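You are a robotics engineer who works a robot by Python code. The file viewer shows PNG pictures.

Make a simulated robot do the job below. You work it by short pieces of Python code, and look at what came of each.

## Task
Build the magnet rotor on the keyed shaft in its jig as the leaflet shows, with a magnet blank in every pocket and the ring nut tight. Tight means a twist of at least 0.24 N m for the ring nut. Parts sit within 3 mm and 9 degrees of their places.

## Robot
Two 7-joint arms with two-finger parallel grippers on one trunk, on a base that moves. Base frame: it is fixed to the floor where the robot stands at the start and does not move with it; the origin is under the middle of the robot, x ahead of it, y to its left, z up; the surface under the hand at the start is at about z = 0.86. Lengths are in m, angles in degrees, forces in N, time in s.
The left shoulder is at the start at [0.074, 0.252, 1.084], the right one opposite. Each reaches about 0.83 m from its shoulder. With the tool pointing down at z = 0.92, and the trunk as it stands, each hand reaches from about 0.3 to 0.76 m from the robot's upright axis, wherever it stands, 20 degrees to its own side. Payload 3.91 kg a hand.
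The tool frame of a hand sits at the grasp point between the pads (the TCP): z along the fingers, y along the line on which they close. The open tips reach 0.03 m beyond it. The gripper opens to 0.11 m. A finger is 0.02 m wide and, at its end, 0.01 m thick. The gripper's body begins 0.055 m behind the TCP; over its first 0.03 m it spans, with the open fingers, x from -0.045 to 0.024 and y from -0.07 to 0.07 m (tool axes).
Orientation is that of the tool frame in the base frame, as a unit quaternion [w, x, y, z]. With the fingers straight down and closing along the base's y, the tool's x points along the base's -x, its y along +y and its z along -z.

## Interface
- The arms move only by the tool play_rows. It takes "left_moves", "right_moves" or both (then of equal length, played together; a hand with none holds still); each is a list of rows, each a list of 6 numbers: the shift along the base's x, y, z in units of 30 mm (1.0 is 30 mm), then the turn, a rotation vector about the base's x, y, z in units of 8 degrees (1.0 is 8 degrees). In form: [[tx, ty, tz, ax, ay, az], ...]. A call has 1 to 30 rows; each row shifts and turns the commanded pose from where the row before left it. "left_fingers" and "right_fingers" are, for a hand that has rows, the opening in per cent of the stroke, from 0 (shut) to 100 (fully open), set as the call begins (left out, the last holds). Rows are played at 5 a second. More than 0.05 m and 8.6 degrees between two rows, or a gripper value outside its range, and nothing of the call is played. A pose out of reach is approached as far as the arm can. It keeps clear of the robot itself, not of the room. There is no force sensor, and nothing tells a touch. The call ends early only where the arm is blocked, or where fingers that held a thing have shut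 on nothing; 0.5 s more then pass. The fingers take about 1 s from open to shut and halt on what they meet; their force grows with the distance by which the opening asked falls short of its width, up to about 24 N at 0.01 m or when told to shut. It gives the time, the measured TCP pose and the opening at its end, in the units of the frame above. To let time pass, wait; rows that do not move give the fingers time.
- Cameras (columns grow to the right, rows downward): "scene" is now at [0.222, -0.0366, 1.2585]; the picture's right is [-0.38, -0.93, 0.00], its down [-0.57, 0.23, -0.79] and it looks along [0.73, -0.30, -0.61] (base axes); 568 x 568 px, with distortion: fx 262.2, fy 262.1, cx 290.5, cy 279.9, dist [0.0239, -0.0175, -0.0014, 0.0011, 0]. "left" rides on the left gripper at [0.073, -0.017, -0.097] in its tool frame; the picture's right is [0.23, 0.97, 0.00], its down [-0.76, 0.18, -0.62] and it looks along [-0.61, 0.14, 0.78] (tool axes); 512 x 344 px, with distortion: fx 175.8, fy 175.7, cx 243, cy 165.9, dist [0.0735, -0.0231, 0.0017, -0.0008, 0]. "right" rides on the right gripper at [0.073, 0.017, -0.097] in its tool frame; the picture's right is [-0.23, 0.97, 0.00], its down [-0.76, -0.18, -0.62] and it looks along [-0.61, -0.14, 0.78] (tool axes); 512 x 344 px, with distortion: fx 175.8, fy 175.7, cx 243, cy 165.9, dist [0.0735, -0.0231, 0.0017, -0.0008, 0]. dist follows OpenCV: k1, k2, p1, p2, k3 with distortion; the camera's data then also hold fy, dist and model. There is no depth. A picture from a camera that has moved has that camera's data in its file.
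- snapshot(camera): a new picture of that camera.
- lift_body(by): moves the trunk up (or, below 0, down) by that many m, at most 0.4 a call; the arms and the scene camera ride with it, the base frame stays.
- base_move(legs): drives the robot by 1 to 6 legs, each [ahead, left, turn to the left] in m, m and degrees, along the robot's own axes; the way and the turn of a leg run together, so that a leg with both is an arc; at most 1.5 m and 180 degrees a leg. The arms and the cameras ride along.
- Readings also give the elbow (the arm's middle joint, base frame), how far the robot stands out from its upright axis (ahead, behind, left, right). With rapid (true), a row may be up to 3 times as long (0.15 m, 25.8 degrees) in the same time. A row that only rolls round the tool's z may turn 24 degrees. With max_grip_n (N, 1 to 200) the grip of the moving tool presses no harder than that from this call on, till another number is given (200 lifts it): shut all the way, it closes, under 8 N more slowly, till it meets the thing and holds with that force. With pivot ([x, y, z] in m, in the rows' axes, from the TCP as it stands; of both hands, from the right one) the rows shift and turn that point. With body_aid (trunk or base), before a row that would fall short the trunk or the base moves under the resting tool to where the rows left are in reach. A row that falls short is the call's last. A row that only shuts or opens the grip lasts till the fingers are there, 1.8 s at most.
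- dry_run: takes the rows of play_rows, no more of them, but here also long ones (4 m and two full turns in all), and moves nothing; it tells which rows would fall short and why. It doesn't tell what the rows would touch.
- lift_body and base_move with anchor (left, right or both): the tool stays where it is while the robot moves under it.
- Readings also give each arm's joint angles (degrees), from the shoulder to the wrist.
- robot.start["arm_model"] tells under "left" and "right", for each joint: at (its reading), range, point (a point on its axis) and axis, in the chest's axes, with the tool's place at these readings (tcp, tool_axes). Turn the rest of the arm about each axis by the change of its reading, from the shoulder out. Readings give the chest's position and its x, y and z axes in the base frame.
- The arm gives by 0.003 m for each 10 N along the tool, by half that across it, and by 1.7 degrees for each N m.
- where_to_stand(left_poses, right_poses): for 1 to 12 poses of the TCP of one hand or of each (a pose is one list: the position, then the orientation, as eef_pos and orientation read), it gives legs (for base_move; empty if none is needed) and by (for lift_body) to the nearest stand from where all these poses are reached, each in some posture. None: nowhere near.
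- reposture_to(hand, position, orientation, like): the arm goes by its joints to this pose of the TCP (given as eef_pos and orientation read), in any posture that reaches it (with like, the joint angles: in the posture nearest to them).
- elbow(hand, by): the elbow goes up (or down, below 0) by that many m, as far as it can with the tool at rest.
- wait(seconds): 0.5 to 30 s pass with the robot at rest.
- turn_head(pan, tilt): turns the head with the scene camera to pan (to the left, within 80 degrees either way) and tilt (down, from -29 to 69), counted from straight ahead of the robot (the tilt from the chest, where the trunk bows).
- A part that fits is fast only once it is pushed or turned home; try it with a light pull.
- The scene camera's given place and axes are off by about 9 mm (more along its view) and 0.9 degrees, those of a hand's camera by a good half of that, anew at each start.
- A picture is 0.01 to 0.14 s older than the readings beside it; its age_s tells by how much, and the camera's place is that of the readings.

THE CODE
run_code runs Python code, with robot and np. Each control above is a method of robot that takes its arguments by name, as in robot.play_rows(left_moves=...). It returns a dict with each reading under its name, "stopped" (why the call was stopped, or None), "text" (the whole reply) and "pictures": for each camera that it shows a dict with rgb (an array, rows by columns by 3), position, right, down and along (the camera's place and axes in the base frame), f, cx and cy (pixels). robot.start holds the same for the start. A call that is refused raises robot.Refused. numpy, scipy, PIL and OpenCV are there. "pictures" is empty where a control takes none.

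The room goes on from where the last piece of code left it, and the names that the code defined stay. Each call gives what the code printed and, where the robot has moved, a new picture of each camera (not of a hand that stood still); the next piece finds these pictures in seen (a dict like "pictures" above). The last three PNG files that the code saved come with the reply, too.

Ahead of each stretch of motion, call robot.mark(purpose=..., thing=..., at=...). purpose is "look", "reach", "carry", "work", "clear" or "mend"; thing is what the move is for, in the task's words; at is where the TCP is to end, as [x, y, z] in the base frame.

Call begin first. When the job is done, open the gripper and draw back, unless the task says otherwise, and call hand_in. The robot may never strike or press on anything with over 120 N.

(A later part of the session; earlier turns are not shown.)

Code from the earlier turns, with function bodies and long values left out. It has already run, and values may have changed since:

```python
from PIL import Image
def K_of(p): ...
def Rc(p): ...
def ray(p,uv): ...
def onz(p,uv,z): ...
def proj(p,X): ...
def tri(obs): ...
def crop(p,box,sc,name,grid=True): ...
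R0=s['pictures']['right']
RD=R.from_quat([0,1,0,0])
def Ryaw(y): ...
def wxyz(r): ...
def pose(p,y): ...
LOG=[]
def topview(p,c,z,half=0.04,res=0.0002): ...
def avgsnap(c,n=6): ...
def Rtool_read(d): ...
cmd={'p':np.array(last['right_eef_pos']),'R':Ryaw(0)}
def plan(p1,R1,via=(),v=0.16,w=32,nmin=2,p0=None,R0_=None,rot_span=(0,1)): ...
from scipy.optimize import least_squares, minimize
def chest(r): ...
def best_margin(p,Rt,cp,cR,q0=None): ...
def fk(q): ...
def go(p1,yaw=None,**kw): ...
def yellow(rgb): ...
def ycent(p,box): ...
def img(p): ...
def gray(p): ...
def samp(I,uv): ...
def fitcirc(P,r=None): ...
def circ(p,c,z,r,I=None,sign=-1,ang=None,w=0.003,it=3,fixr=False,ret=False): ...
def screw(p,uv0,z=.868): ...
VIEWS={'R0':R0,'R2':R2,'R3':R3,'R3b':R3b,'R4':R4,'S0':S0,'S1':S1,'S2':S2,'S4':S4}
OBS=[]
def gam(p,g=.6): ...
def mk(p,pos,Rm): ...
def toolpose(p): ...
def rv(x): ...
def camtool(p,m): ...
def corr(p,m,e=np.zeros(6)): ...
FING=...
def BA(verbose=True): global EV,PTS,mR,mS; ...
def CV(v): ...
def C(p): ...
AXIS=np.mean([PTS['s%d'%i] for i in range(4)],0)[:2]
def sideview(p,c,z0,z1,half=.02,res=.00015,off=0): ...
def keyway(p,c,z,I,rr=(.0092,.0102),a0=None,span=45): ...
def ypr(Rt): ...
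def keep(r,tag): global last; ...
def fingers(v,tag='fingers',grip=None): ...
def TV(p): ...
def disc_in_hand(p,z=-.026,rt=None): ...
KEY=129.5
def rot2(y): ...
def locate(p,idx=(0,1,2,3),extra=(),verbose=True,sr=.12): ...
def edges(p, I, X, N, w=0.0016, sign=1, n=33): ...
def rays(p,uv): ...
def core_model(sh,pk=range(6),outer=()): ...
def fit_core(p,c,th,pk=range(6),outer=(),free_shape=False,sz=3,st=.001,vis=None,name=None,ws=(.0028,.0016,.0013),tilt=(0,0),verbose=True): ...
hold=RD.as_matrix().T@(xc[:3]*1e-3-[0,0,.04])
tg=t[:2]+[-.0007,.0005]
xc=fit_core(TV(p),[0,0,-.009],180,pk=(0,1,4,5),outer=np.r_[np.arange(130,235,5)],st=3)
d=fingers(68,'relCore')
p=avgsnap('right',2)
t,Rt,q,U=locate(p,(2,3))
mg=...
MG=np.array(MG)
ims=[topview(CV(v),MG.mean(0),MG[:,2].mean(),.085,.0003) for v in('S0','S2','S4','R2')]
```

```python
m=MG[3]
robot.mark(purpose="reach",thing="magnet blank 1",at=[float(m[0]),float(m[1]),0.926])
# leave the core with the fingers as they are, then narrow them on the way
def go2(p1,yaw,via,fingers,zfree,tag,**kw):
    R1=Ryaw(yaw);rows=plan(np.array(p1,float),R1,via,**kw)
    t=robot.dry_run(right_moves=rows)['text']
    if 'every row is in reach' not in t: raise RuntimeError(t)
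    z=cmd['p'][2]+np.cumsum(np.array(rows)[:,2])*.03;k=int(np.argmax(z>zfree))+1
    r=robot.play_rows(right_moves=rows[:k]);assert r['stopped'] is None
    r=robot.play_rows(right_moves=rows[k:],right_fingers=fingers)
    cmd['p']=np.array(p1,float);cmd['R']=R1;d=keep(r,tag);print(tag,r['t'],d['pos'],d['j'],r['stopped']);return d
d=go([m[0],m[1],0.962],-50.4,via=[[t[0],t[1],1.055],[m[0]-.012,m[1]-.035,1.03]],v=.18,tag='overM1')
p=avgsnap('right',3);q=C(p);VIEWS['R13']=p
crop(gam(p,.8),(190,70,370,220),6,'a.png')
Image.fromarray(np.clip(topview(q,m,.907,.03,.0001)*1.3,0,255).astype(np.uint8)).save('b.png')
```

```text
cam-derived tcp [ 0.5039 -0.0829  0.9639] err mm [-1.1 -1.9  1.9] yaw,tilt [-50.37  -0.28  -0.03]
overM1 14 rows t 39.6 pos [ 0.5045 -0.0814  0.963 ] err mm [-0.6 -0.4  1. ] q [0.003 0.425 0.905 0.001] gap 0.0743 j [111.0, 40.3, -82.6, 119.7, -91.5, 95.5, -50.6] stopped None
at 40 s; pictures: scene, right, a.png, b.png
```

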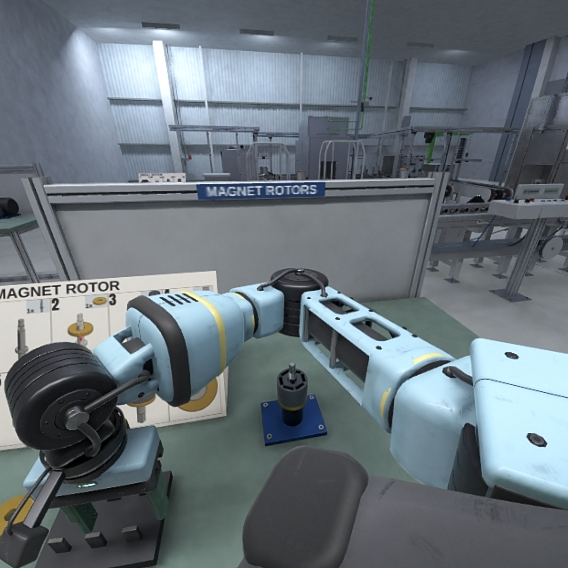

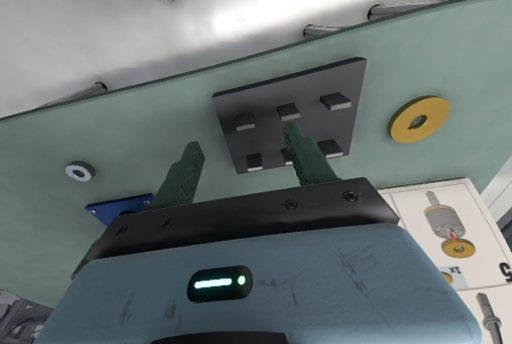

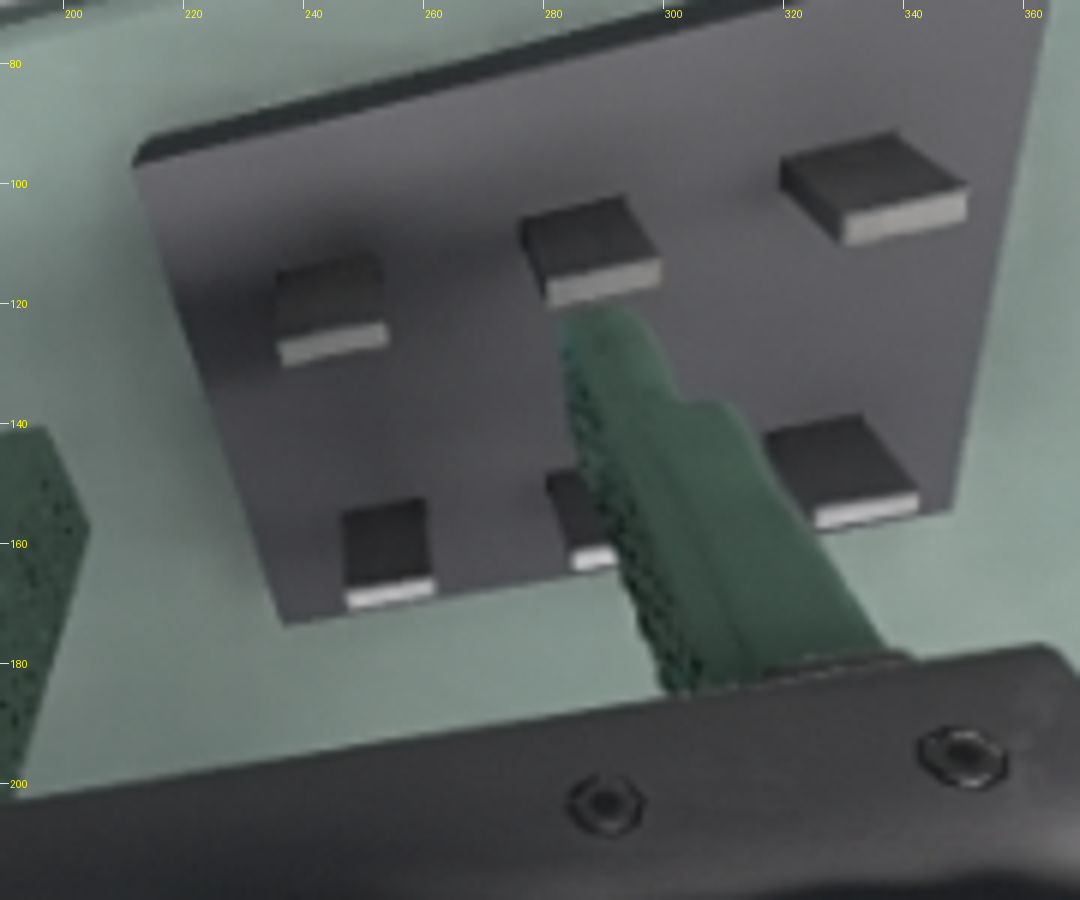

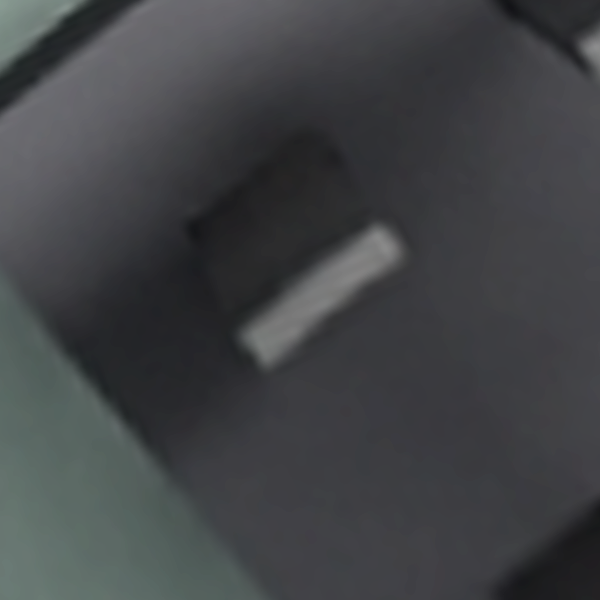

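```python
def fit_rect(p,c,th=39.6,hl=.009,hw=.0024,ends=True,ws=(.003,.002,.0015),verbose=False):
    I=gray(p);c=np.array(c,float)
    # coarse search
    et=np.array([np.cos(np.radians(th)),np.sin(np.radians(th)),0]);er=np.array([-et[1],et[0],0])
    G=np.array([a*et+b*er for a in (np.arange(-6,6.1,1) if ends else [0]) for b in np.arange(-6,6.1,.75)])*1e-3
    ins=np.array([a*et+b*er for a in(-7.5,-4,0,4,7.5) for b in(-1.3,1.3)])*1e-3
    out=np.array([a*et+b*er for a in(-7,-3,3,7) for b in(-4,4)]+([a*et for a in(-10.5,10.5)] if ends else []))*1e-3
    f=lambda O:samp(I,proj(p,(c+G[:,None]+O[None]).reshape(-1,3))).reshape(len(G),-1).mean(1)
    c=c+G[(f(ins)-f(out)).argmax()]
    for w in ws:
        et=np.array([np.cos(np.radians(th)),np.sin(np.radians(th)),0]);er=np.array([-et[1],et[0],0])
        ss=np.linspace(-.75,.75,11)*hl
        T=[edges(p,I,c+np.outer(ss,et)+sg*hw*er,np.tile(sg*er,(11,1)),w,-1)[1] for sg in(1,-1)]
        k=np.polyfit(ss,(T[0]-T[1])/2,1);hw+=np.mean(T)
        c=c+er*k[1];th+=np.degrees(k[0])
        if ends:
            E=[edges(p,I,c+np.outer([-.001,0,.001],er)+sg*hl*et,np.tile(sg*et,(3,1)),w,-1)[1].mean() for sg in(1,-1)]
            c=c+et*(E[0]-E[1])/2;hl+=np.mean(E)
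    if verbose:print('rect',c*1e3,round(th,1),round(hl*2e3,2),round(hw*2e3,2))
    return c,th,hl,hw
for v in('S0','S2','S4','R2','R13'):
    q=CV(v) if v in EV else C(VIEWS[v])
    for i in range(6):
        if v=='R13' and i==1:continue
        c,th,hl,hw=fit_rect(q,onz(CV('R2'),mg['R2'][i],.907),verbose=(v=='R13'));OBS.append((v,'m%d'%i,proj(q,c)[0],.2))
q=C(VIEWS['R13'])
c,r_,e=circ(q,PTS['dL'],.8635,.029,I=yellow(img(q)),w=.006,ang=np.arange(-60,100,4),fixr=True);print(c,r_,e);OBS.append(('R13','dL',proj(q,c)[0],.35))
c,r_,e=circ(q,PTS['nut'],.866,.015,w=.004);print(c,r_,e);OBS.append(('R13','nut',proj(q,c)[0],.3))
import inspect
def BA(verbose=True):
    global mR,mS,PTS,EV
    vs=[v for v in VIEWS if any(o[0]==v for o in OBS)];ns=sorted({o[1] for o in OBS})
    X0=np.array([tri([(C(VIEWS[o[0]]),o[2]) for o in OBS if o[1]==n])[0] for n in ns])
    OV={v:[o for o in OBS if o[0]==v] for v in vs}
    def un(x):
        i=18;E=x[i:i+6*len(vs)].reshape(-1,6);X=X0+x[i+6*len(vs):].reshape(-1,3)*1e-3;return x[:6],x[6:12],x[12:15],x[15:18],E,X
    def f(x,show=False):
        a,b,fg,bs,E,X=un(x);res=[a[:3]/5,a[3:]/.35,b[:3]/7,b[3:]/.6,fg/[1,.5,1],bs/[1,1,.1],(E/[.8,.8,.6,.06,.06,.06]).ravel()]
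        for k,v in enumerate(vs):
            q=corr(VIEWS[v],a if v[0]=='R' else b,E[k])
            if v in('R0','S0','S1'):
                Rz=rv([0,0,bs[2]]);q=mk(q,Rz@q['position']+np.r_[bs[:2],0]*1e-3,Rz@Rc(q))
            o=OV[v];e=proj(q,X[[ns.index(t[1]) for t in o]])-np.array([t[2] for t in o])
            if show:print(v,np.round(E[k],2),{t[1]:tuple(np.round(ee,2).tolist()) for t,ee in zip(o,e) if np.abs(ee).max()>.3})
            res.append((e/np.array([t[3] for t in o])[:,None]).ravel())
        q=camtool(R0,a);e=proj(q,[[sx*(.01+fg[0]*1e-3),sy*(g/2+fg[1]*1e-3),.03+fg[2]*1e-3] for g,sy,sx,_ in FING])-np.array([t[3] for t in FING])
        if show:print('fing',fg,np.round(e,2).tolist(),'base',bs)
        res.append(e.ravel()/.5)
        S=X[[ns.index('s%d'%i) for i in range(4)]];res.append((S[:,2]-S[:,2].mean())/.0001);res.append((S.mean(0)-X[ns.index('tip')])[:2]/.0005)
        D=X[[ns.index(n) for n in('dR0','dR1','dL')],2];res.append((D-D.mean())/.0002)
        D=X[[ns.index('m%d'%i) for i in range(6)],2];res.append((D-D.mean())/.0001)
        return np.concatenate(res)
    n=18+6*len(vs)+3*len(ns);x=np.zeros(n);x[:6]=mR;x[6:12]=mS
    for it in range(4):
        f0=f(x);J=np.array([(f(x+e*.01)-f0)/.01 for e in np.eye(n)]).T;x=x-np.linalg.lstsq(J,f0,rcond=None)[0]
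    f0=f(x,verbose);mR,mS,_,_,E,X=un(x);PTS=dict(zip(ns,X));EV=dict(zip(vs,E))
    sd=np.sqrt(np.diag(np.linalg.inv(J.T@J)))
    print('cost',f0@f0/2,'dof',len(f0)-n,'mR',mR,'+-',sd[:6],'mS',mS)
    for i,k in enumerate(ns):print(k,X[i],np.round(sd[18+6*len(vs)+3*i:][:3],2))
old=(mR.copy(),mS.copy(),dict(PTS));BA()
```

```text
rect [ 541.9423 -123.1821  907.    ] 38.9 17.17 3.96
rect [610.7136 -66.6227 907.    ] 39.3 17.43 4.16
rect [507.1957 -80.3331 907.    ] 39.1 18.02 4.13
rect [541.1331 -51.9433 907.    ] 39.2 17.44 4.48
rect [575.7007 -23.7765 907.    ] 39.4 16.98 4.72
[ 0.7016 -0.0013  0.8635] 0.029 0.08594849998509908
[ 0.3352 -0.2728  0.866 ] 0.015365440188347979 0.19709913315573735
R0 [-0.14  0.35  0.48 -0.02  0.02  0.  ] {}
R2 [-0.56 -0.1   0.47  0.01 -0.   -0.03] {'dR0': (0.35, 0.15), 'dL': (0.04, 0.45)}
R3 [-0.24 -1.24 -0.17 -0.02 -0.01 -0.01] {}
R3b [ 0.33 -0.32 -0.03  0.02 -0.03  0.03] {'tip': (-0.38, 0.24)}
R4 [-0.37  0.11  0.17  0.01  0.01 -0.02] {}
S0 [-0.08 -0.75  0.39  0.02 -0.01 -0.01] {'tip': (-0.38, -0.2), 'leaf': (-0.71, -0.07), 'm1': (0.31, 0.08), 'm2': (-0.64, -0.23), 'm5': (-0.47, -0.38)}
S1 [ 0.2   0.2  -0.    0.   -0.    0.01] {}
S2 [ 0.26  0.12 -0.23 -0.    0.01 -0.02] {'s1': (0.05, 0.32), 'leaf': (0.66, -0.11)}
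S4 [ 0.15 -0.03 -0.21 -0.01  0.01  0.02] {'core': (0.43, 0.16)}
R5 [ 0.28  0.33 -0.34 -0.01  0.01  0.03] {}
R6 [ 0.95  0.7   0.08  0.01 -0.02  0.01] {}
R7 [-0.32 -0.61 -0.41 -0.03  0.    0.  ] {}
R8 [-0.45 -0.4   0.14 -0.01  0.    0.01] {}
R9 [ 0.13 -0.61  0.15 -0.01  0.    0.01] {}
R10 [ 0.1  -0.04  0.03 -0.   -0.   -0.  ] {}
R11 [ 0.37  1.53  0.17  0.03 -0.01 -0.01] {}
R12 [-0.4   0.68 -0.21  0.01  0.01 -0.02] {}
R13 [-0.23  0.08 -0.47  0.    0.   -0.01] {}
fing [-0.404   0.3771  0.2113] [[-0.1, -0.18], [-0.1, 0.19], [-0.12, 0.01], [-0.14, -0.29], [0.08, 0.27], [0.42, 0.64], [-0.1, -0.01], [0.04, -0.35]] base [-0.022 -0.304 -0.006]
cost 59.18715841368692 dof 210 mR [ 5.0831  2.4346 -9.0236 -0.1059  0.0088 -0.2135] +- [0.6481 0.2915 1.3066 0.0715 0.0909 0.0866] mS [ 3.8583  1.7924  7.5941 -0.0125 -0.5722 -0.2758]
core [ 0.6229 -0.5587  0.8975] [0.96 1.09 1.83]
dL [ 0.7016 -0.0008  0.8635] [1.4  0.81 1.66]
dR0 [ 0.3712 -0.5027  0.8636] [0.5  1.14 1.66]
dR1 [ 0.3278 -0.4637  0.8634] [0.44 0.87 1.65]
leaf [ 0.5333 -0.2921  0.8645] [2.63 2.27 4.05]
m0 [ 0.5424 -0.1237  0.9061] [0.72 0.6  1.58]
m1 [ 0.5771 -0.0952  0.9061] [0.82 0.61 1.58]
m2 [ 0.6116 -0.0668  0.9061] [0.91 0.64 1.58]
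m3 [ 0.5069 -0.0802  0.9061] [0.68 0.58 1.58]
m4 [ 0.5414 -0.0518  0.9061] [0.76 0.6  1.58]
m5 [ 0.5762 -0.0234  0.9061] [0.86 0.64 1.58]
nut [ 0.3357 -0.2696  0.8682] [0.46 0.69 1.64]
s0 [ 0.475  -0.3485  0.8706] [0.47 0.63 1.51]
s1 [ 0.3978 -0.4122  0.8707] [0.4  0.68 1.51]
s2 [ 0.3532 -0.3582  0.8706] [0.37 0.62 1.51]
s3 [ 0.4305 -0.2944  0.8706] [0.43 0.57 1.51]
tip [ 0.4144 -0.3533  1.0034] [0.43 0.68 1.47]
at 40 s; pictures: none, as the robot has not moved
```

```python
AXIS=np.mean([PTS['s%d'%i] for i in range(4)],0)[:2];ZM=PTS['m0'][2]
p=LOG[-2]['right'];t,Rt,q,U=locate(p,(2,3))
XC=fit_core(q,[*AXIS,.9664],KEY,pk=(0,1,4,5),outer=np.r_[np.arange(-50,55,5)],st=.5)
d=LOG[-1];cmd['p']=(d['t_']+EV['R13'][:3]*1e-3)*.7+d['pos']*.3
m=PTS['m3']
d=go([m[0],m[1],ZM+.018],-50.5,via=[[m[0],m[1],.945]],fingers=27,v=.028,tag='atM1')
p=avgsnap('right',3)
zt=(d['t_'][2]+d['pos'][2]+cmd['p'][2])/3
c,th,hl,hw=fit_rect(TV(p),[0,0,ZM-zt],90,verbose=True)
VIEWS['R14']=p;q=C(p)
for i in(3,5):
    c_,*_=fit_rect(q,PTS['m%d'%i],verbose=True);OBS.append(('R14','m%d'%i,proj(q,c_)[0],.2))
crop(gam(p,.7),(190,90,310,200),8,'a.png')
```

```text
located [ 0.4151 -0.3525  0.9735] [-50.38  -0.25   0.01] e [ 0.76  0.75 -0.19  0.01 -0.01  0.  ] n 2 res 0.01
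core [ 414.9  -354.28  966.04  129.64    0.08   -0.41   18.39   24.31    9.62] n 117 / 117 med res mm 0.132
  cam-derived tcp [ 0.5064 -0.0811  0.9231] err mm [-0.5 -0.9 -1. ] yaw,tilt [-50.38  -0.36   0.04]
atM1 9 rows t 41.7 pos [ 0.5065 -0.0792  0.9229] err mm [-0.4  1.  -1.2] q [0.003 0.425 0.905 0.001] gap 0.0298 j [106.8, 39.7, -85.2, 118.6, -97.0, 92.3, -51.2] stopped None
rect [  1.0618  -0.497  -17.2564] 90.1 17.0 4.4
rect [506.6931 -82.0722 906.078 ] 39.5 16.95 4.4
rect [576.2095 -24.724  906.0681] 39.7 17.04 4.48
at 42 s; pictures: scene, right, a.png
```

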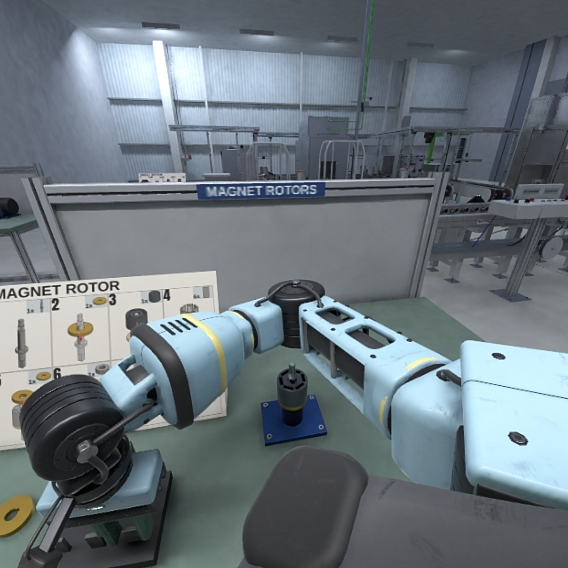

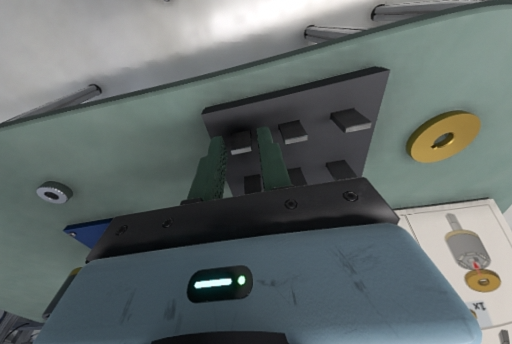

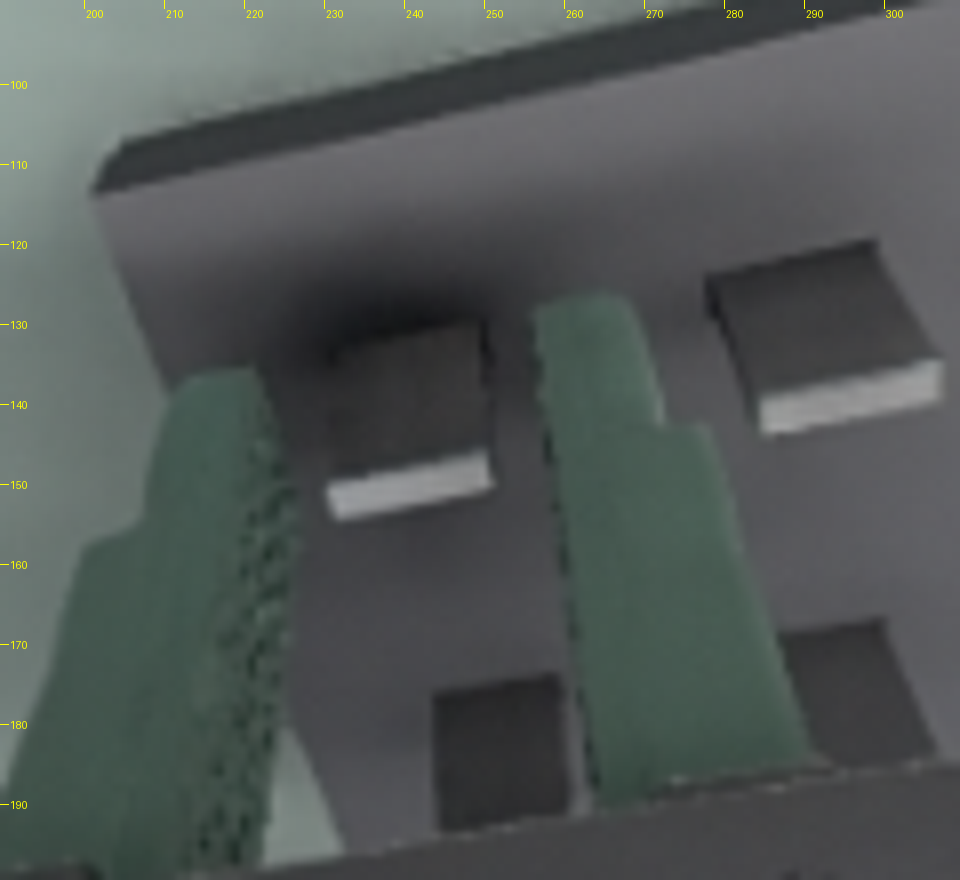

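```python
d=fingers(0,'gripM1',grip=16)
zh=ZM-zt
c,th,hl,hw=fit_rect(TV(d['right']),[0,-.0004,zh],90,hl=.007,ends=False,verbose=True)
assert .014<d['gap']<.019
RP=.02135
def pocket(k,X=None):
    X=XC if X is None else X
    a=X[3]+30+60*k;return X[:3]*1e-3+rv([X[4],X[5],0])@np.array([RP*np.cos(np.radians(a)),RP*np.sin(np.radians(a)),0]),a%360
P,a=pocket(5);yaw=a-180;print(P,a)
tgt=P[:2]-rot2(yaw)@c[:2]
cmd['p']=np.r_[m[:2]-rot2(-50.4)@c[:2],zt]
robot.mark(purpose="carry",thing="magnet blank 1 into its pocket",at=[float(tgt[0]),float(tgt[1]),0.998])
d=go([*tgt,P[2]+.004+.04-zh],yaw,via=[[*cmd['p'][:2],1.04],[*tgt,1.06]],v=.16,rot_span=(.2,.85),tag='M1over')
p=avgsnap('right',3);print(proj(C(p),[PTS['s%d'%i] for i in range(4)]))
crop(gam(p,.7),(180,70,300,190),8,'a.png');crop(gam(d['scene'],.8),(245,330,335,420),10,'b.png')
```

```text
cam-derived tcp [ 0.5065 -0.0811  0.923 ] err mm [-0.4 -0.9 -1.1] yaw,tilt [-50.38  -0.36   0.03]
gripM1 t 42.6 [ 0.5065 -0.0793  0.9229] [0.003 0.425 0.905 0.001] gap 0.0173 None
rect [  0.9233  -0.4    -17.2564] 89.9 14.0 4.6
[ 0.4113 -0.3332  0.966 ] 99.64021818251035
  cam-derived tcp [ 0.4139 -0.333   1.0284] err mm [ 2.3 -0.7  1.1] yaw,tilt [-80.34  -0.01   0.01]
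M1over 16 rows t 46.2 pos [ 0.4135 -0.3337  1.0279] err mm [ 1.9 -1.4  0.6] q [ 0.001  0.646  0.764 -0.001] gap 0.0173 j [113.4, 89.6, -72.3, 131.8, -79.8, 101.2, -56.4] stopped None
[[283.2617 104.1269]
 [235.1784 143.6887]
 [203.4149 114.9293]
 [252.5244  63.9057]]
at 46 s; pictures: scene, right, a.png, b.png
```

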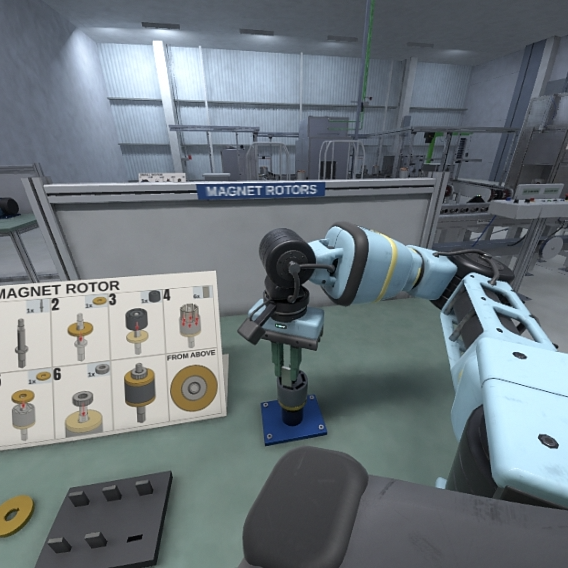

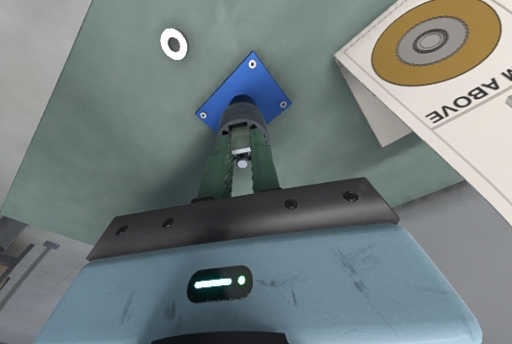

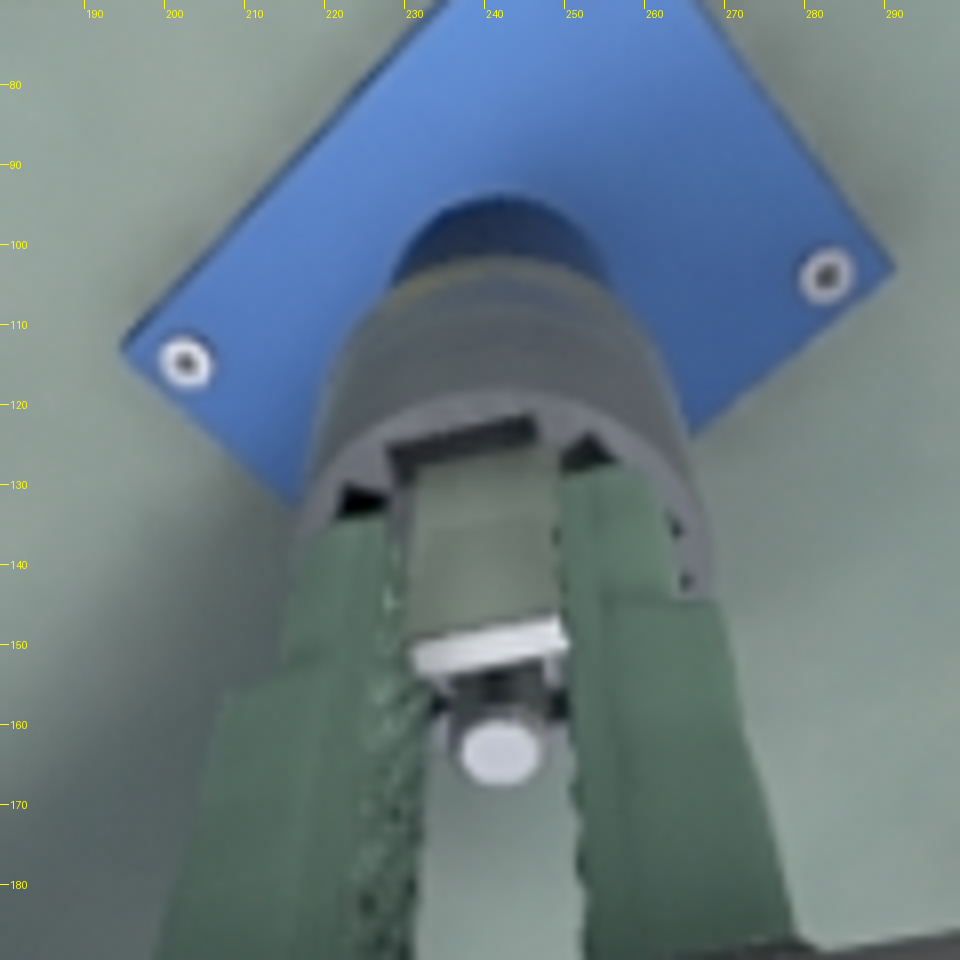

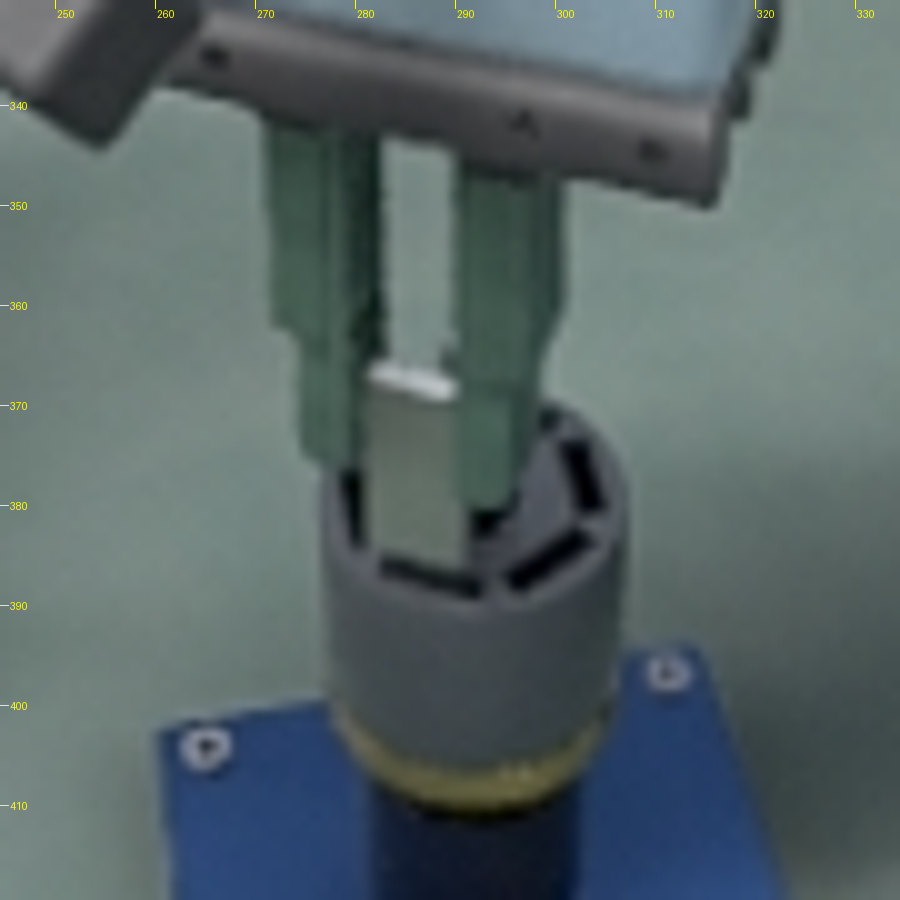

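```python
def hitbox(o,X,lo_,hi_):
    D=X-o;D=np.where(np.abs(D)<1e-9,1e-9,D);t1=(np.array(lo_)-o)/D;t2=(np.array(hi_)-o)/D
    a=np.minimum(t1,t2).max(1);b=np.maximum(t1,t2).min(1);return (a<b)&(a<1)&(b>0)
ML=.039;MT=.0044
def mkvis(q,t,Rt,gap,mc=None,mg_=.0018):
    Rv=Rt@RD.as_matrix().T
    def vis(Xw):
        X=(Xw-t)@Rv;o=(q['position']-t)@Rv;h=np.zeros(len(X),bool);g=gap/2;e=mg_
        for s_ in(-1,1):
            for z0,z1,th_,wx in((-.0305,-.008,.0105,.010),(-.009,.06,.018,.0125)):
                ys=sorted([s_*(g-e),s_*(g+th_+e)]);h|=hitbox(o,X,[-wx-e,ys[0],z0-e],[wx+e,ys[1],z1])
        if mc is not None:h|=hitbox(o,X,[mc[0]-MT/2-e,-.0089-e,mc[2]-ML],[mc[0]+MT/2+e,.0082+e,mc[2]])
        for z in np.arange(.967,1.004,.002):
            r_=.0085 if z<.974 else .0085-(z-.974)/.014*.0025 if z<.988 else .006
            Pz=Xw+(q['position']-Xw)*((z-Xw[:,2])/(q['position'][2]-Xw[:,2]))[:,None]
            h|=np.linalg.norm(Pz[:,:2]-XC[:2]*1e-3,axis=1)<r_+e
        return ~h
    return vis
t,Rt,q,U=locate(p,(0,2,3));VIEWS['R15']=p
for i,u in zip((0,2,3),U):OBS.append(('R15','s%d'%i,u,.15))
ct=circ(q,AXIS,PTS['tip'][2],.0045,w=.002);print('tip',ct)
cn=circ(q,PTS['nut'],PTS['nut'][2],.015);print('nut',cn);OBS.append(('R15','nut',proj(q,cn[0])[0],.2))
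c,th,hl,hw=fit_rect(TV(p),[0,-.0004,zh],90,hl=.007,ends=False,verbose=True)
vis=mkvis(q,t,Rt,d['gap'],c)
X1=fit_core(q,XC[:3]*1e-3,XC[3],outer=np.arange(-100,50,3),sz=.3,vis=vis,name='a.png',ws=(.0016,.0013))
pv=TV(p);ys=np.linspace(-.007,.004,12)
uv,tj,mx=edges(pv,np.sqrt(gray(p))*16,np.c_[np.full(12,c[0]-MT/2),ys,np.full(12,zh-.039)],np.tile([0,0,1.],(12,1)),.006,1);print('L',39-tj*1e3)
ps=avgsnap('scene',3);qs=C(ps)
def locate_scene(ps,idx=(0,1,2,3)):
    qs=C(ps);X=np.array([PTS['s%d'%i] for i in idx]);U=np.array([screw(qs,proj(qs,x_)[0],x_[2]) for x_ in X])
    f=lambda e:np.r_[((proj(corr(ps,mS,e),X)-U)/.12).ravel(),e/[1,1,1,.06,.06,.06]]
    o=least_squares(f,np.zeros(6),jac=lambda x:np.array([(f(x+e*.01)-f(x))/.01 for e in np.eye(6)]).T);return corr(ps,mS,o.x)
qs=locate_scene(ps);Rv=Rt@RD.as_matrix().T
cs,*_=fit_rect(qs,t+Rv@c,90+yaw,hl=.007,ends=False,verbose=True);print('pred top',(t+Rv@c)*1e3)
uv,tj,mx=edges(qs,np.sqrt(gray(ps))*16,t+np.c_[np.full(12,c[0]-MT/2),ys,np.full(12,zh-.039)]@Rv.T,np.tile([0,0,1.],(12,1)),.006,1);print('L scene',39-tj*1e3)
X2=fit_core(qs,XC[:3]*1e-3,XC[3],sz=.01,vis=mkvis(qs,t,Rt,d['gap'],c,.003),ws=(.003,.0025))
for X_ in(XC,X1,X2):print('pocket - magnet bottom (tool-view axes)',Rv.T@(pocket(5,X_)[0]-(t+Rv@(c-[0,0,ML])))*1e3)
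```

```text
located [ 0.4146 -0.3333  1.0276] [-80.36  -0.02   0.01] e [ 0.74 -0.29 -0.8  -0.   -0.01 -0.02] n 3 res 0.05
tip (array([ 0.4143, -0.3539,  1.0034]), np.float64(0.004564915870747368), np.float64(0.08268994248704538))
nut (array([ 0.3357, -0.2701,  0.8682]), np.float64(0.015417503980652777), np.float64(0.11489302151741765))
rect [  1.1417  -0.4    -17.2564] 89.7 14.0 4.21
core [ 414.31 -354.41  966.07  129.54   -0.      0.     18.39   24.31    9.62] n 58 / 194 med res mm 0.075
L [41.0966 40.9789 41.3032 41.2558 41.0968 40.9384 40.9218 40.714  41.0113
 40.8304 40.7194 41.0681]
rect [ 414.3755 -334.1225 1010.3325] 8.6 14.0 4.7
pred top [ 414.4366 -334.4839 1010.3325]
L scene [40.5669 40.6915 40.8175 40.8033 40.8459 41.0179 41.0738 40.8075 40.5335
 40.579  40.7181 40.8673]
core [ 414.76 -355.27  966.04  126.82    0.     -0.     18.39   24.31    9.62] n 68 / 144 med res mm 0.367
pocket - magnet bottom (tool-view axes) [-1.7478 -2.8679 -5.2878]
pocket - magnet bottom (tool-view axes) [-1.7181 -3.4349 -5.2645]
pocket - magnet bottom (tool-view axes) [-0.7706 -2.1307 -5.2907]
at 46 s; pictures: a.png
```

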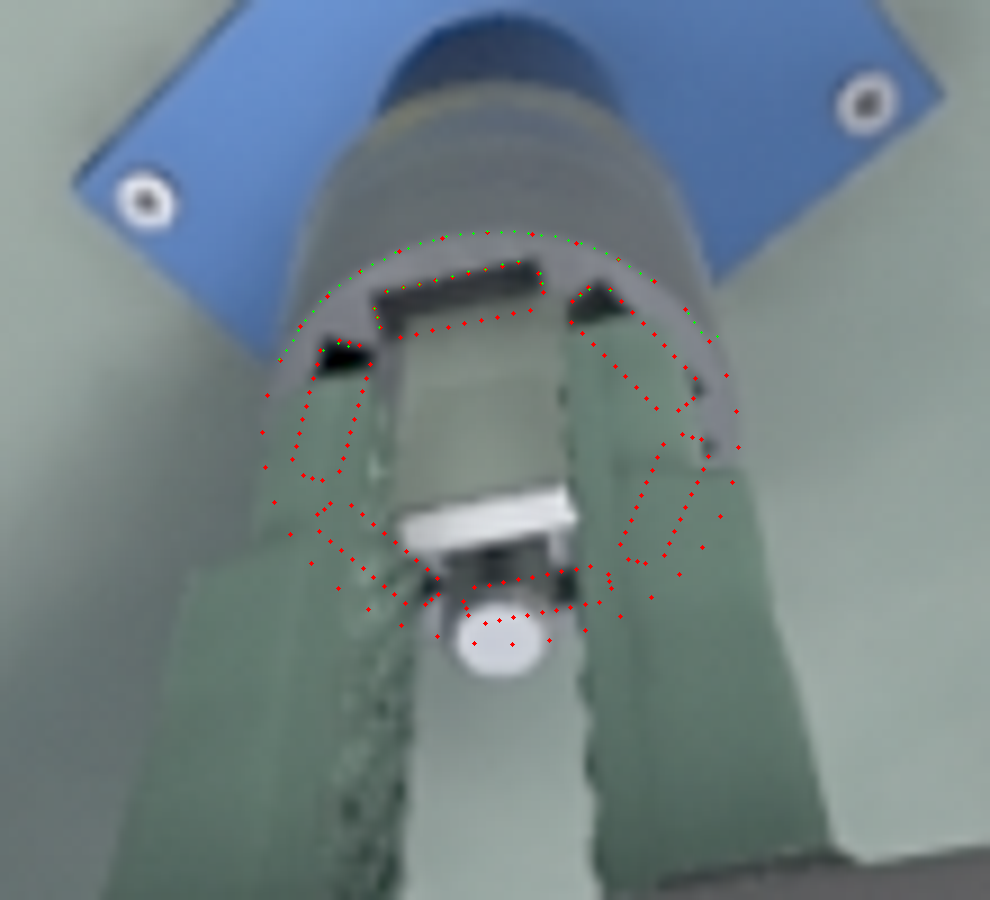

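```python
ML=.0395
def measure_mag(k,zh,gap,idx,n=2,name='a.png',outer=None,pk=range(6)):
    global XC
    p=avgsnap('right',n);t,Rt,q,U=locate(p,idx);Rv=Rt@RD.as_matrix().T;yaw=ypr(Rt)[0]
    pv=TV(p);c,th,hl,hw=fit_rect(pv,[0,-.0004,zh],90,hl=.007,ends=False)
    vis=mkvis(q,t,Rt,gap,c);a0=yaw+180-13-XC[3]
    X1=fit_core(q,[XC[0]*1e-3,XC[1]*1e-3,.966],XC[3],pk=pk,outer=a0+np.arange(-66,67,3) if outer is None else outer,sz=.2,vis=vis,name=name,ws=(.0016,.0013))
    ys=np.linspace(-.006,.005,12)
    uv,tj,mx=edges(pv,np.sqrt(gray(p))*16,np.c_[np.full(12,c[0]-MT/2),ys,np.full(12,zh-.0405)],np.tile([0,0,1.],(12,1)),.005,1);L_=40.5-np.median(tj)*1e3
    off=Rv.T@(pocket(k,X1)[0]-(t+Rv@(c-[0,0,ML])))
    da=(pocket(k,X1)[1]-yaw+90)%180-90
    print('mag top',np.round(c*1e3,2),round(th,1),'apparent L',round(L_,2),'pocket-foot',np.round(off*1e3,2),'dyaw',round(da,2))
    return dict(p=p,t=t,Rt=Rt,Rv=Rv,q=q,c=c,X=X1,off=off,L=L_,da=da,yaw=yaw)
cmd['p']=t.copy();XC=X1
d=go(t+Rv@np.array([-.0014,-.0034,-.0025]),v=.012,tag='M1mouth')
M=measure_mag(5,zh,d['gap'],(0,2,3));crop(gam(M['p'],.7),(210,105,270,165),16,'b.png')
```

```text
cam-derived tcp [ 0.4082 -0.332   1.0232] err mm [-2.9  0.5 -1.8] yaw,tilt [-80.41  -0.04   0.04]
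M1mouth 3 rows t 47.3 pos [ 0.4088 -0.3311  1.0238] err mm [-2.2  1.4 -1.3] q [ 0.001  0.646  0.764 -0.001] gap 0.0173 j [112.9, 90.3, -72.4, 132.9, -80.0, 100.5, -56.1] stopped None
located [ 0.4102 -0.3317  1.0238] [-80.35  -0.05   0.03] e [ 2.01  0.25  0.54 -0.01 -0.02  0.06] n 3 res 0.05
core [ 414.26 -354.46  965.99  127.75   -0.      0.     18.39   24.31    9.62] n 37 / 189 med res mm 0.069
mag top [  1.14  -0.4  -17.26] 89.3 apparent L 38.33 pocket-foot [ 0.66  1.27 -1.04] dyaw -1.9
at 47 s; pictures: scene, right, a.png, b.png
```

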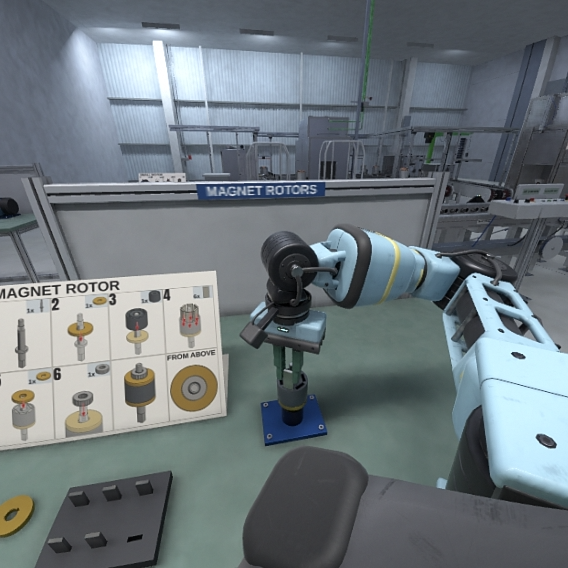

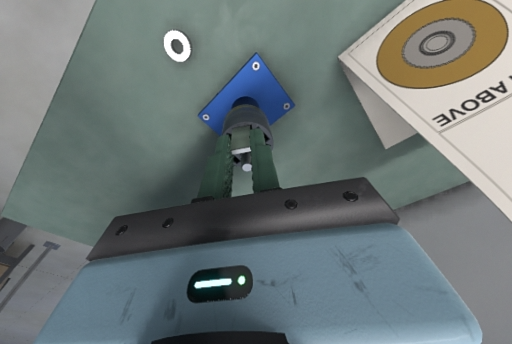

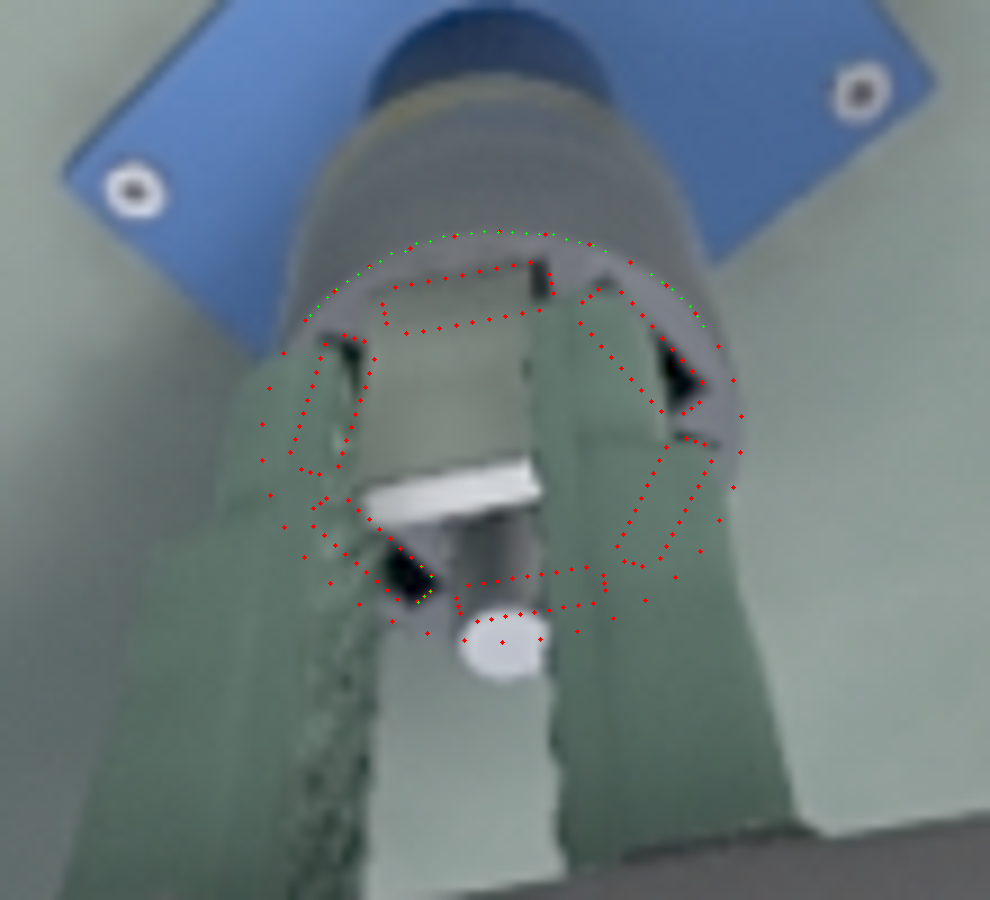

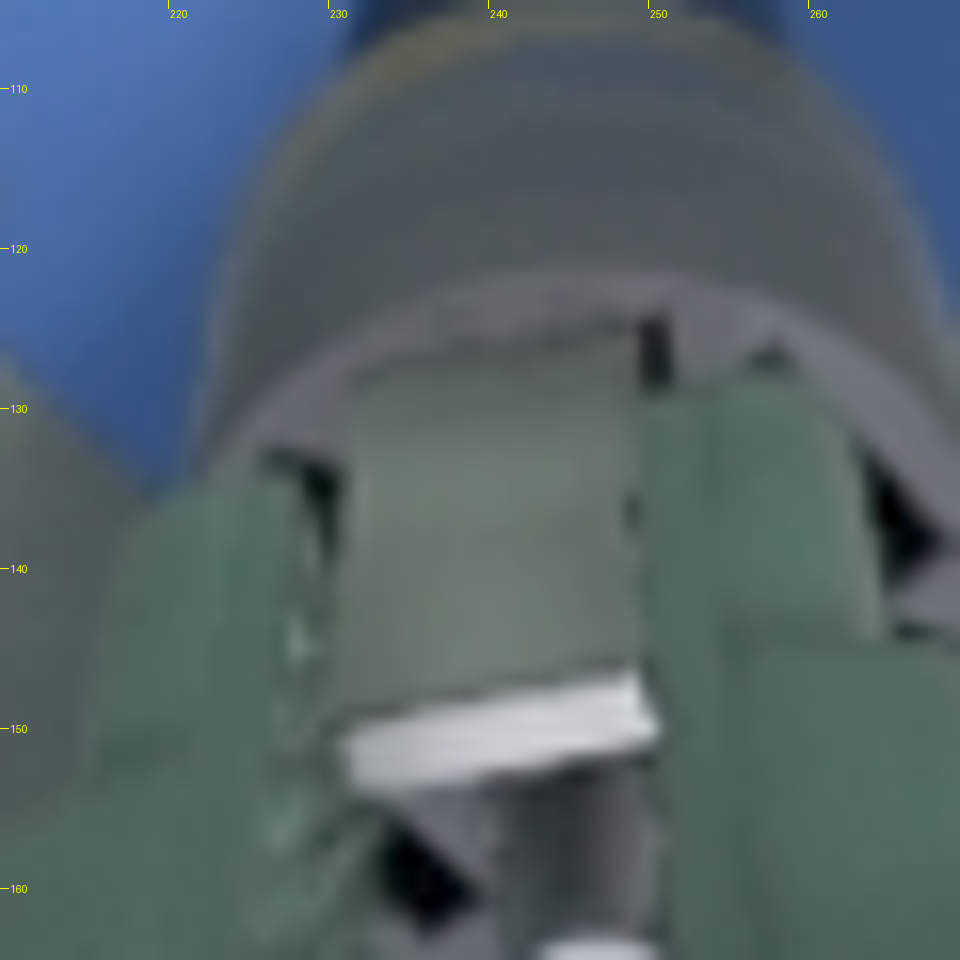

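```python
t,Rv=M['t'],M['Rv'];cmd['p']=t.copy();e=Rv@np.array([.0006,.001,0]);e[2]=0
d=go(t+e-[0,0,.006],via=[t+e],v=.008,tag='M1in')
M=measure_mag(5,zh,d['gap'],(0,2,3),pk=());crop(gam(M['p'],.7),(210,105,270,165),16,'b.png')
print('move err',(M['t']-cmd['p'])*1e3)
```

```text
cam-derived tcp [ 0.4096 -0.3319  1.0182] err mm [-1.7  0.2  0.4] yaw,tilt [-80.36  -0.01   0.07]
M1in 6 rows t 48.7 pos [ 0.4103 -0.3322  1.019 ] err mm [-1.  -0.1  1.2] q [ 0.001  0.646  0.764 -0.001] gap 0.0173 j [112.2, 90.5, -72.8, 133.0, -80.8, 99.7, -56.3] stopped None
located [ 0.4107 -0.3323  1.0186] [-80.36  -0.04   0.05] e [ 1.1  -0.37  0.43 -0.01 -0.03  0.01] n 3 res 0.04
core [ 414.24 -354.67  965.97  129.54   -0.     -0.     18.39   24.31    9.62] n 25 / 45 med res mm 0.081
mag top [  1.11  -0.4  -17.26] 89.5 apparent L 44.63 pocket-foot [0.25 0.16 4.09] dyaw -0.1
move err [-0.5739 -0.1497  0.8535]
at 49 s; pictures: scene, right, a.png, b.png
```

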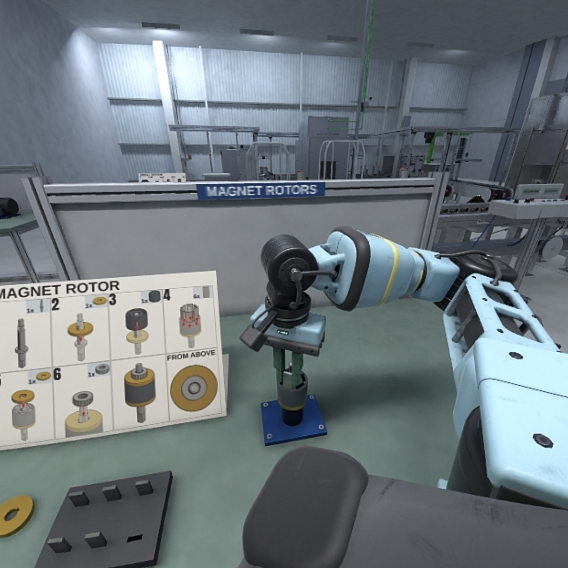

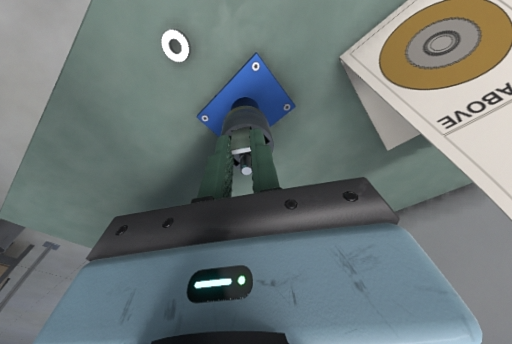

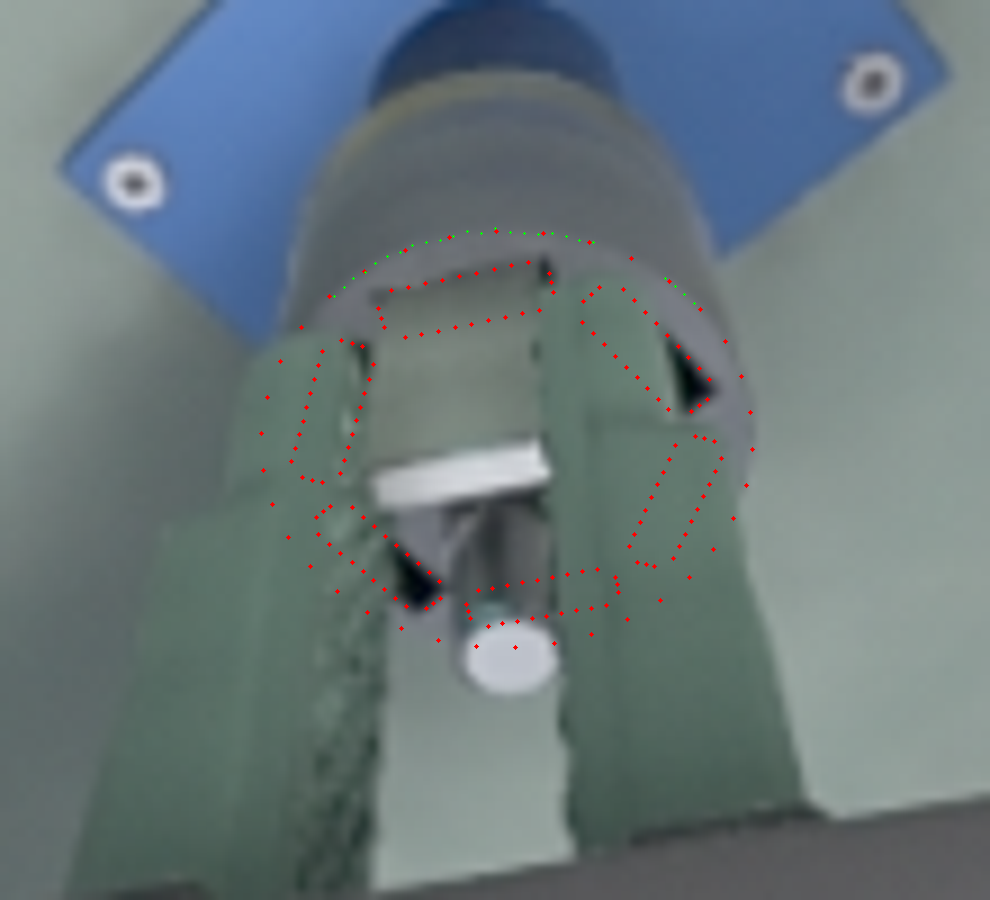

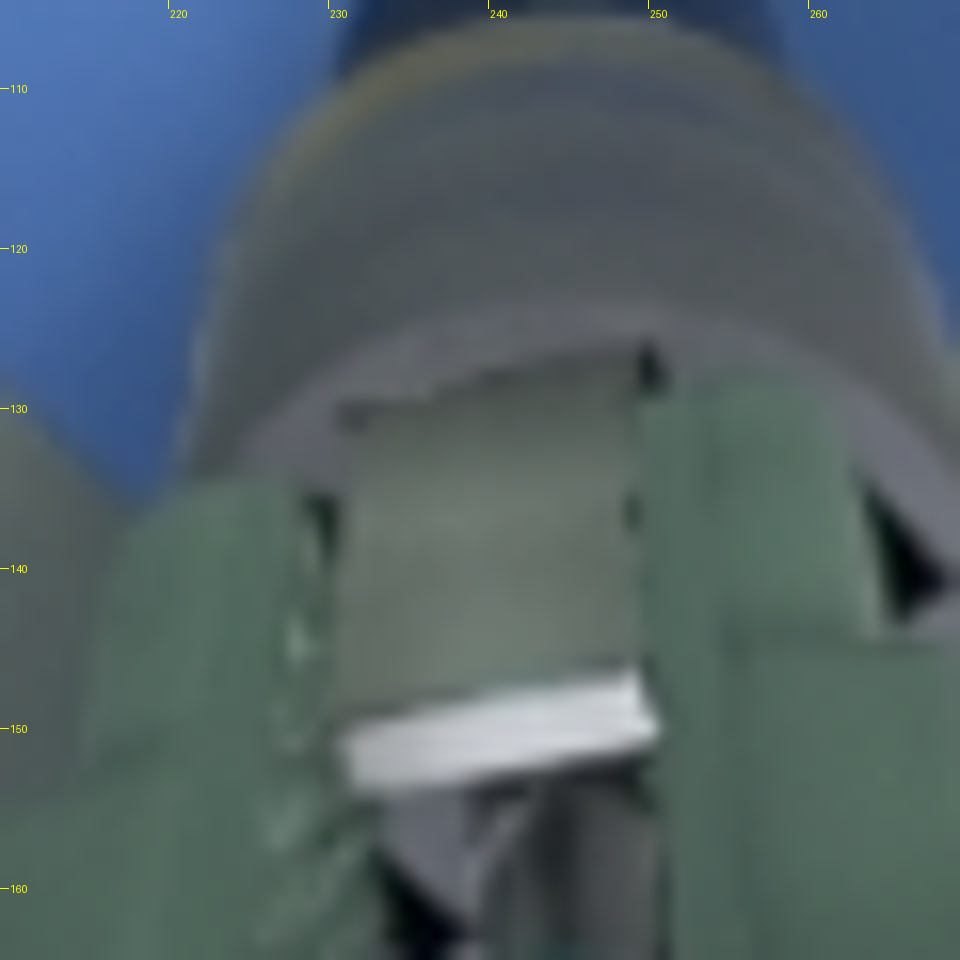

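```python
cmd['p']=M['t'].copy();e=M['Rv']@np.r_[M['off'][:2],0]
d=go([*(M['t']+e)[:2],.9985],v=.03,tag='M1down')
robot.mark(purpose="clear",thing="magnet blank 1",at=[float(cmd['p'][0]),float(cmd['p'][1]),1.05])
d=fingers(26,'relM1')
p=avgsnap('right',2);t,Rt,q,U=locate(p,(0,2,3))
crop(gam(p,.7),(195,105,285,195),11,'a.png');crop(gam(d['scene'],.8),(255,345,325,415),12,'b.png')
```

```text
cam-derived tcp [ 0.4091 -0.333   1.0011] err mm [-1.8 -0.5  2.6] yaw,tilt [-80.46   0.07  -0.1 ]
M1down 5 rows t 50.0 pos [ 0.4099 -0.3316  0.9985] err mm [-1.   0.9  0. ] q [ 0.001  0.646  0.764 -0.001] gap 0.0173 j [109.8, 91.0, -74.4, 133.5, -83.4, 96.7, -56.7] stopped None
  cam-derived tcp [ 0.4106 -0.3317  0.9994] err mm [-0.3  0.8  0.9] yaw,tilt [-80.39   0.02   0.01]
relM1 t 50.5 [ 0.4108 -0.332   1.0006] [ 0.001  0.646  0.764 -0.001] gap 0.0287 None
located [ 0.4118 -0.3326  0.9999] [-80.43  -0.    -0.03] e [ 1.26 -0.92  0.49 -0.03 -0.02 -0.03] n 3 res 0.1
at 51 s; pictures: scene, right, a.png, b.png
```

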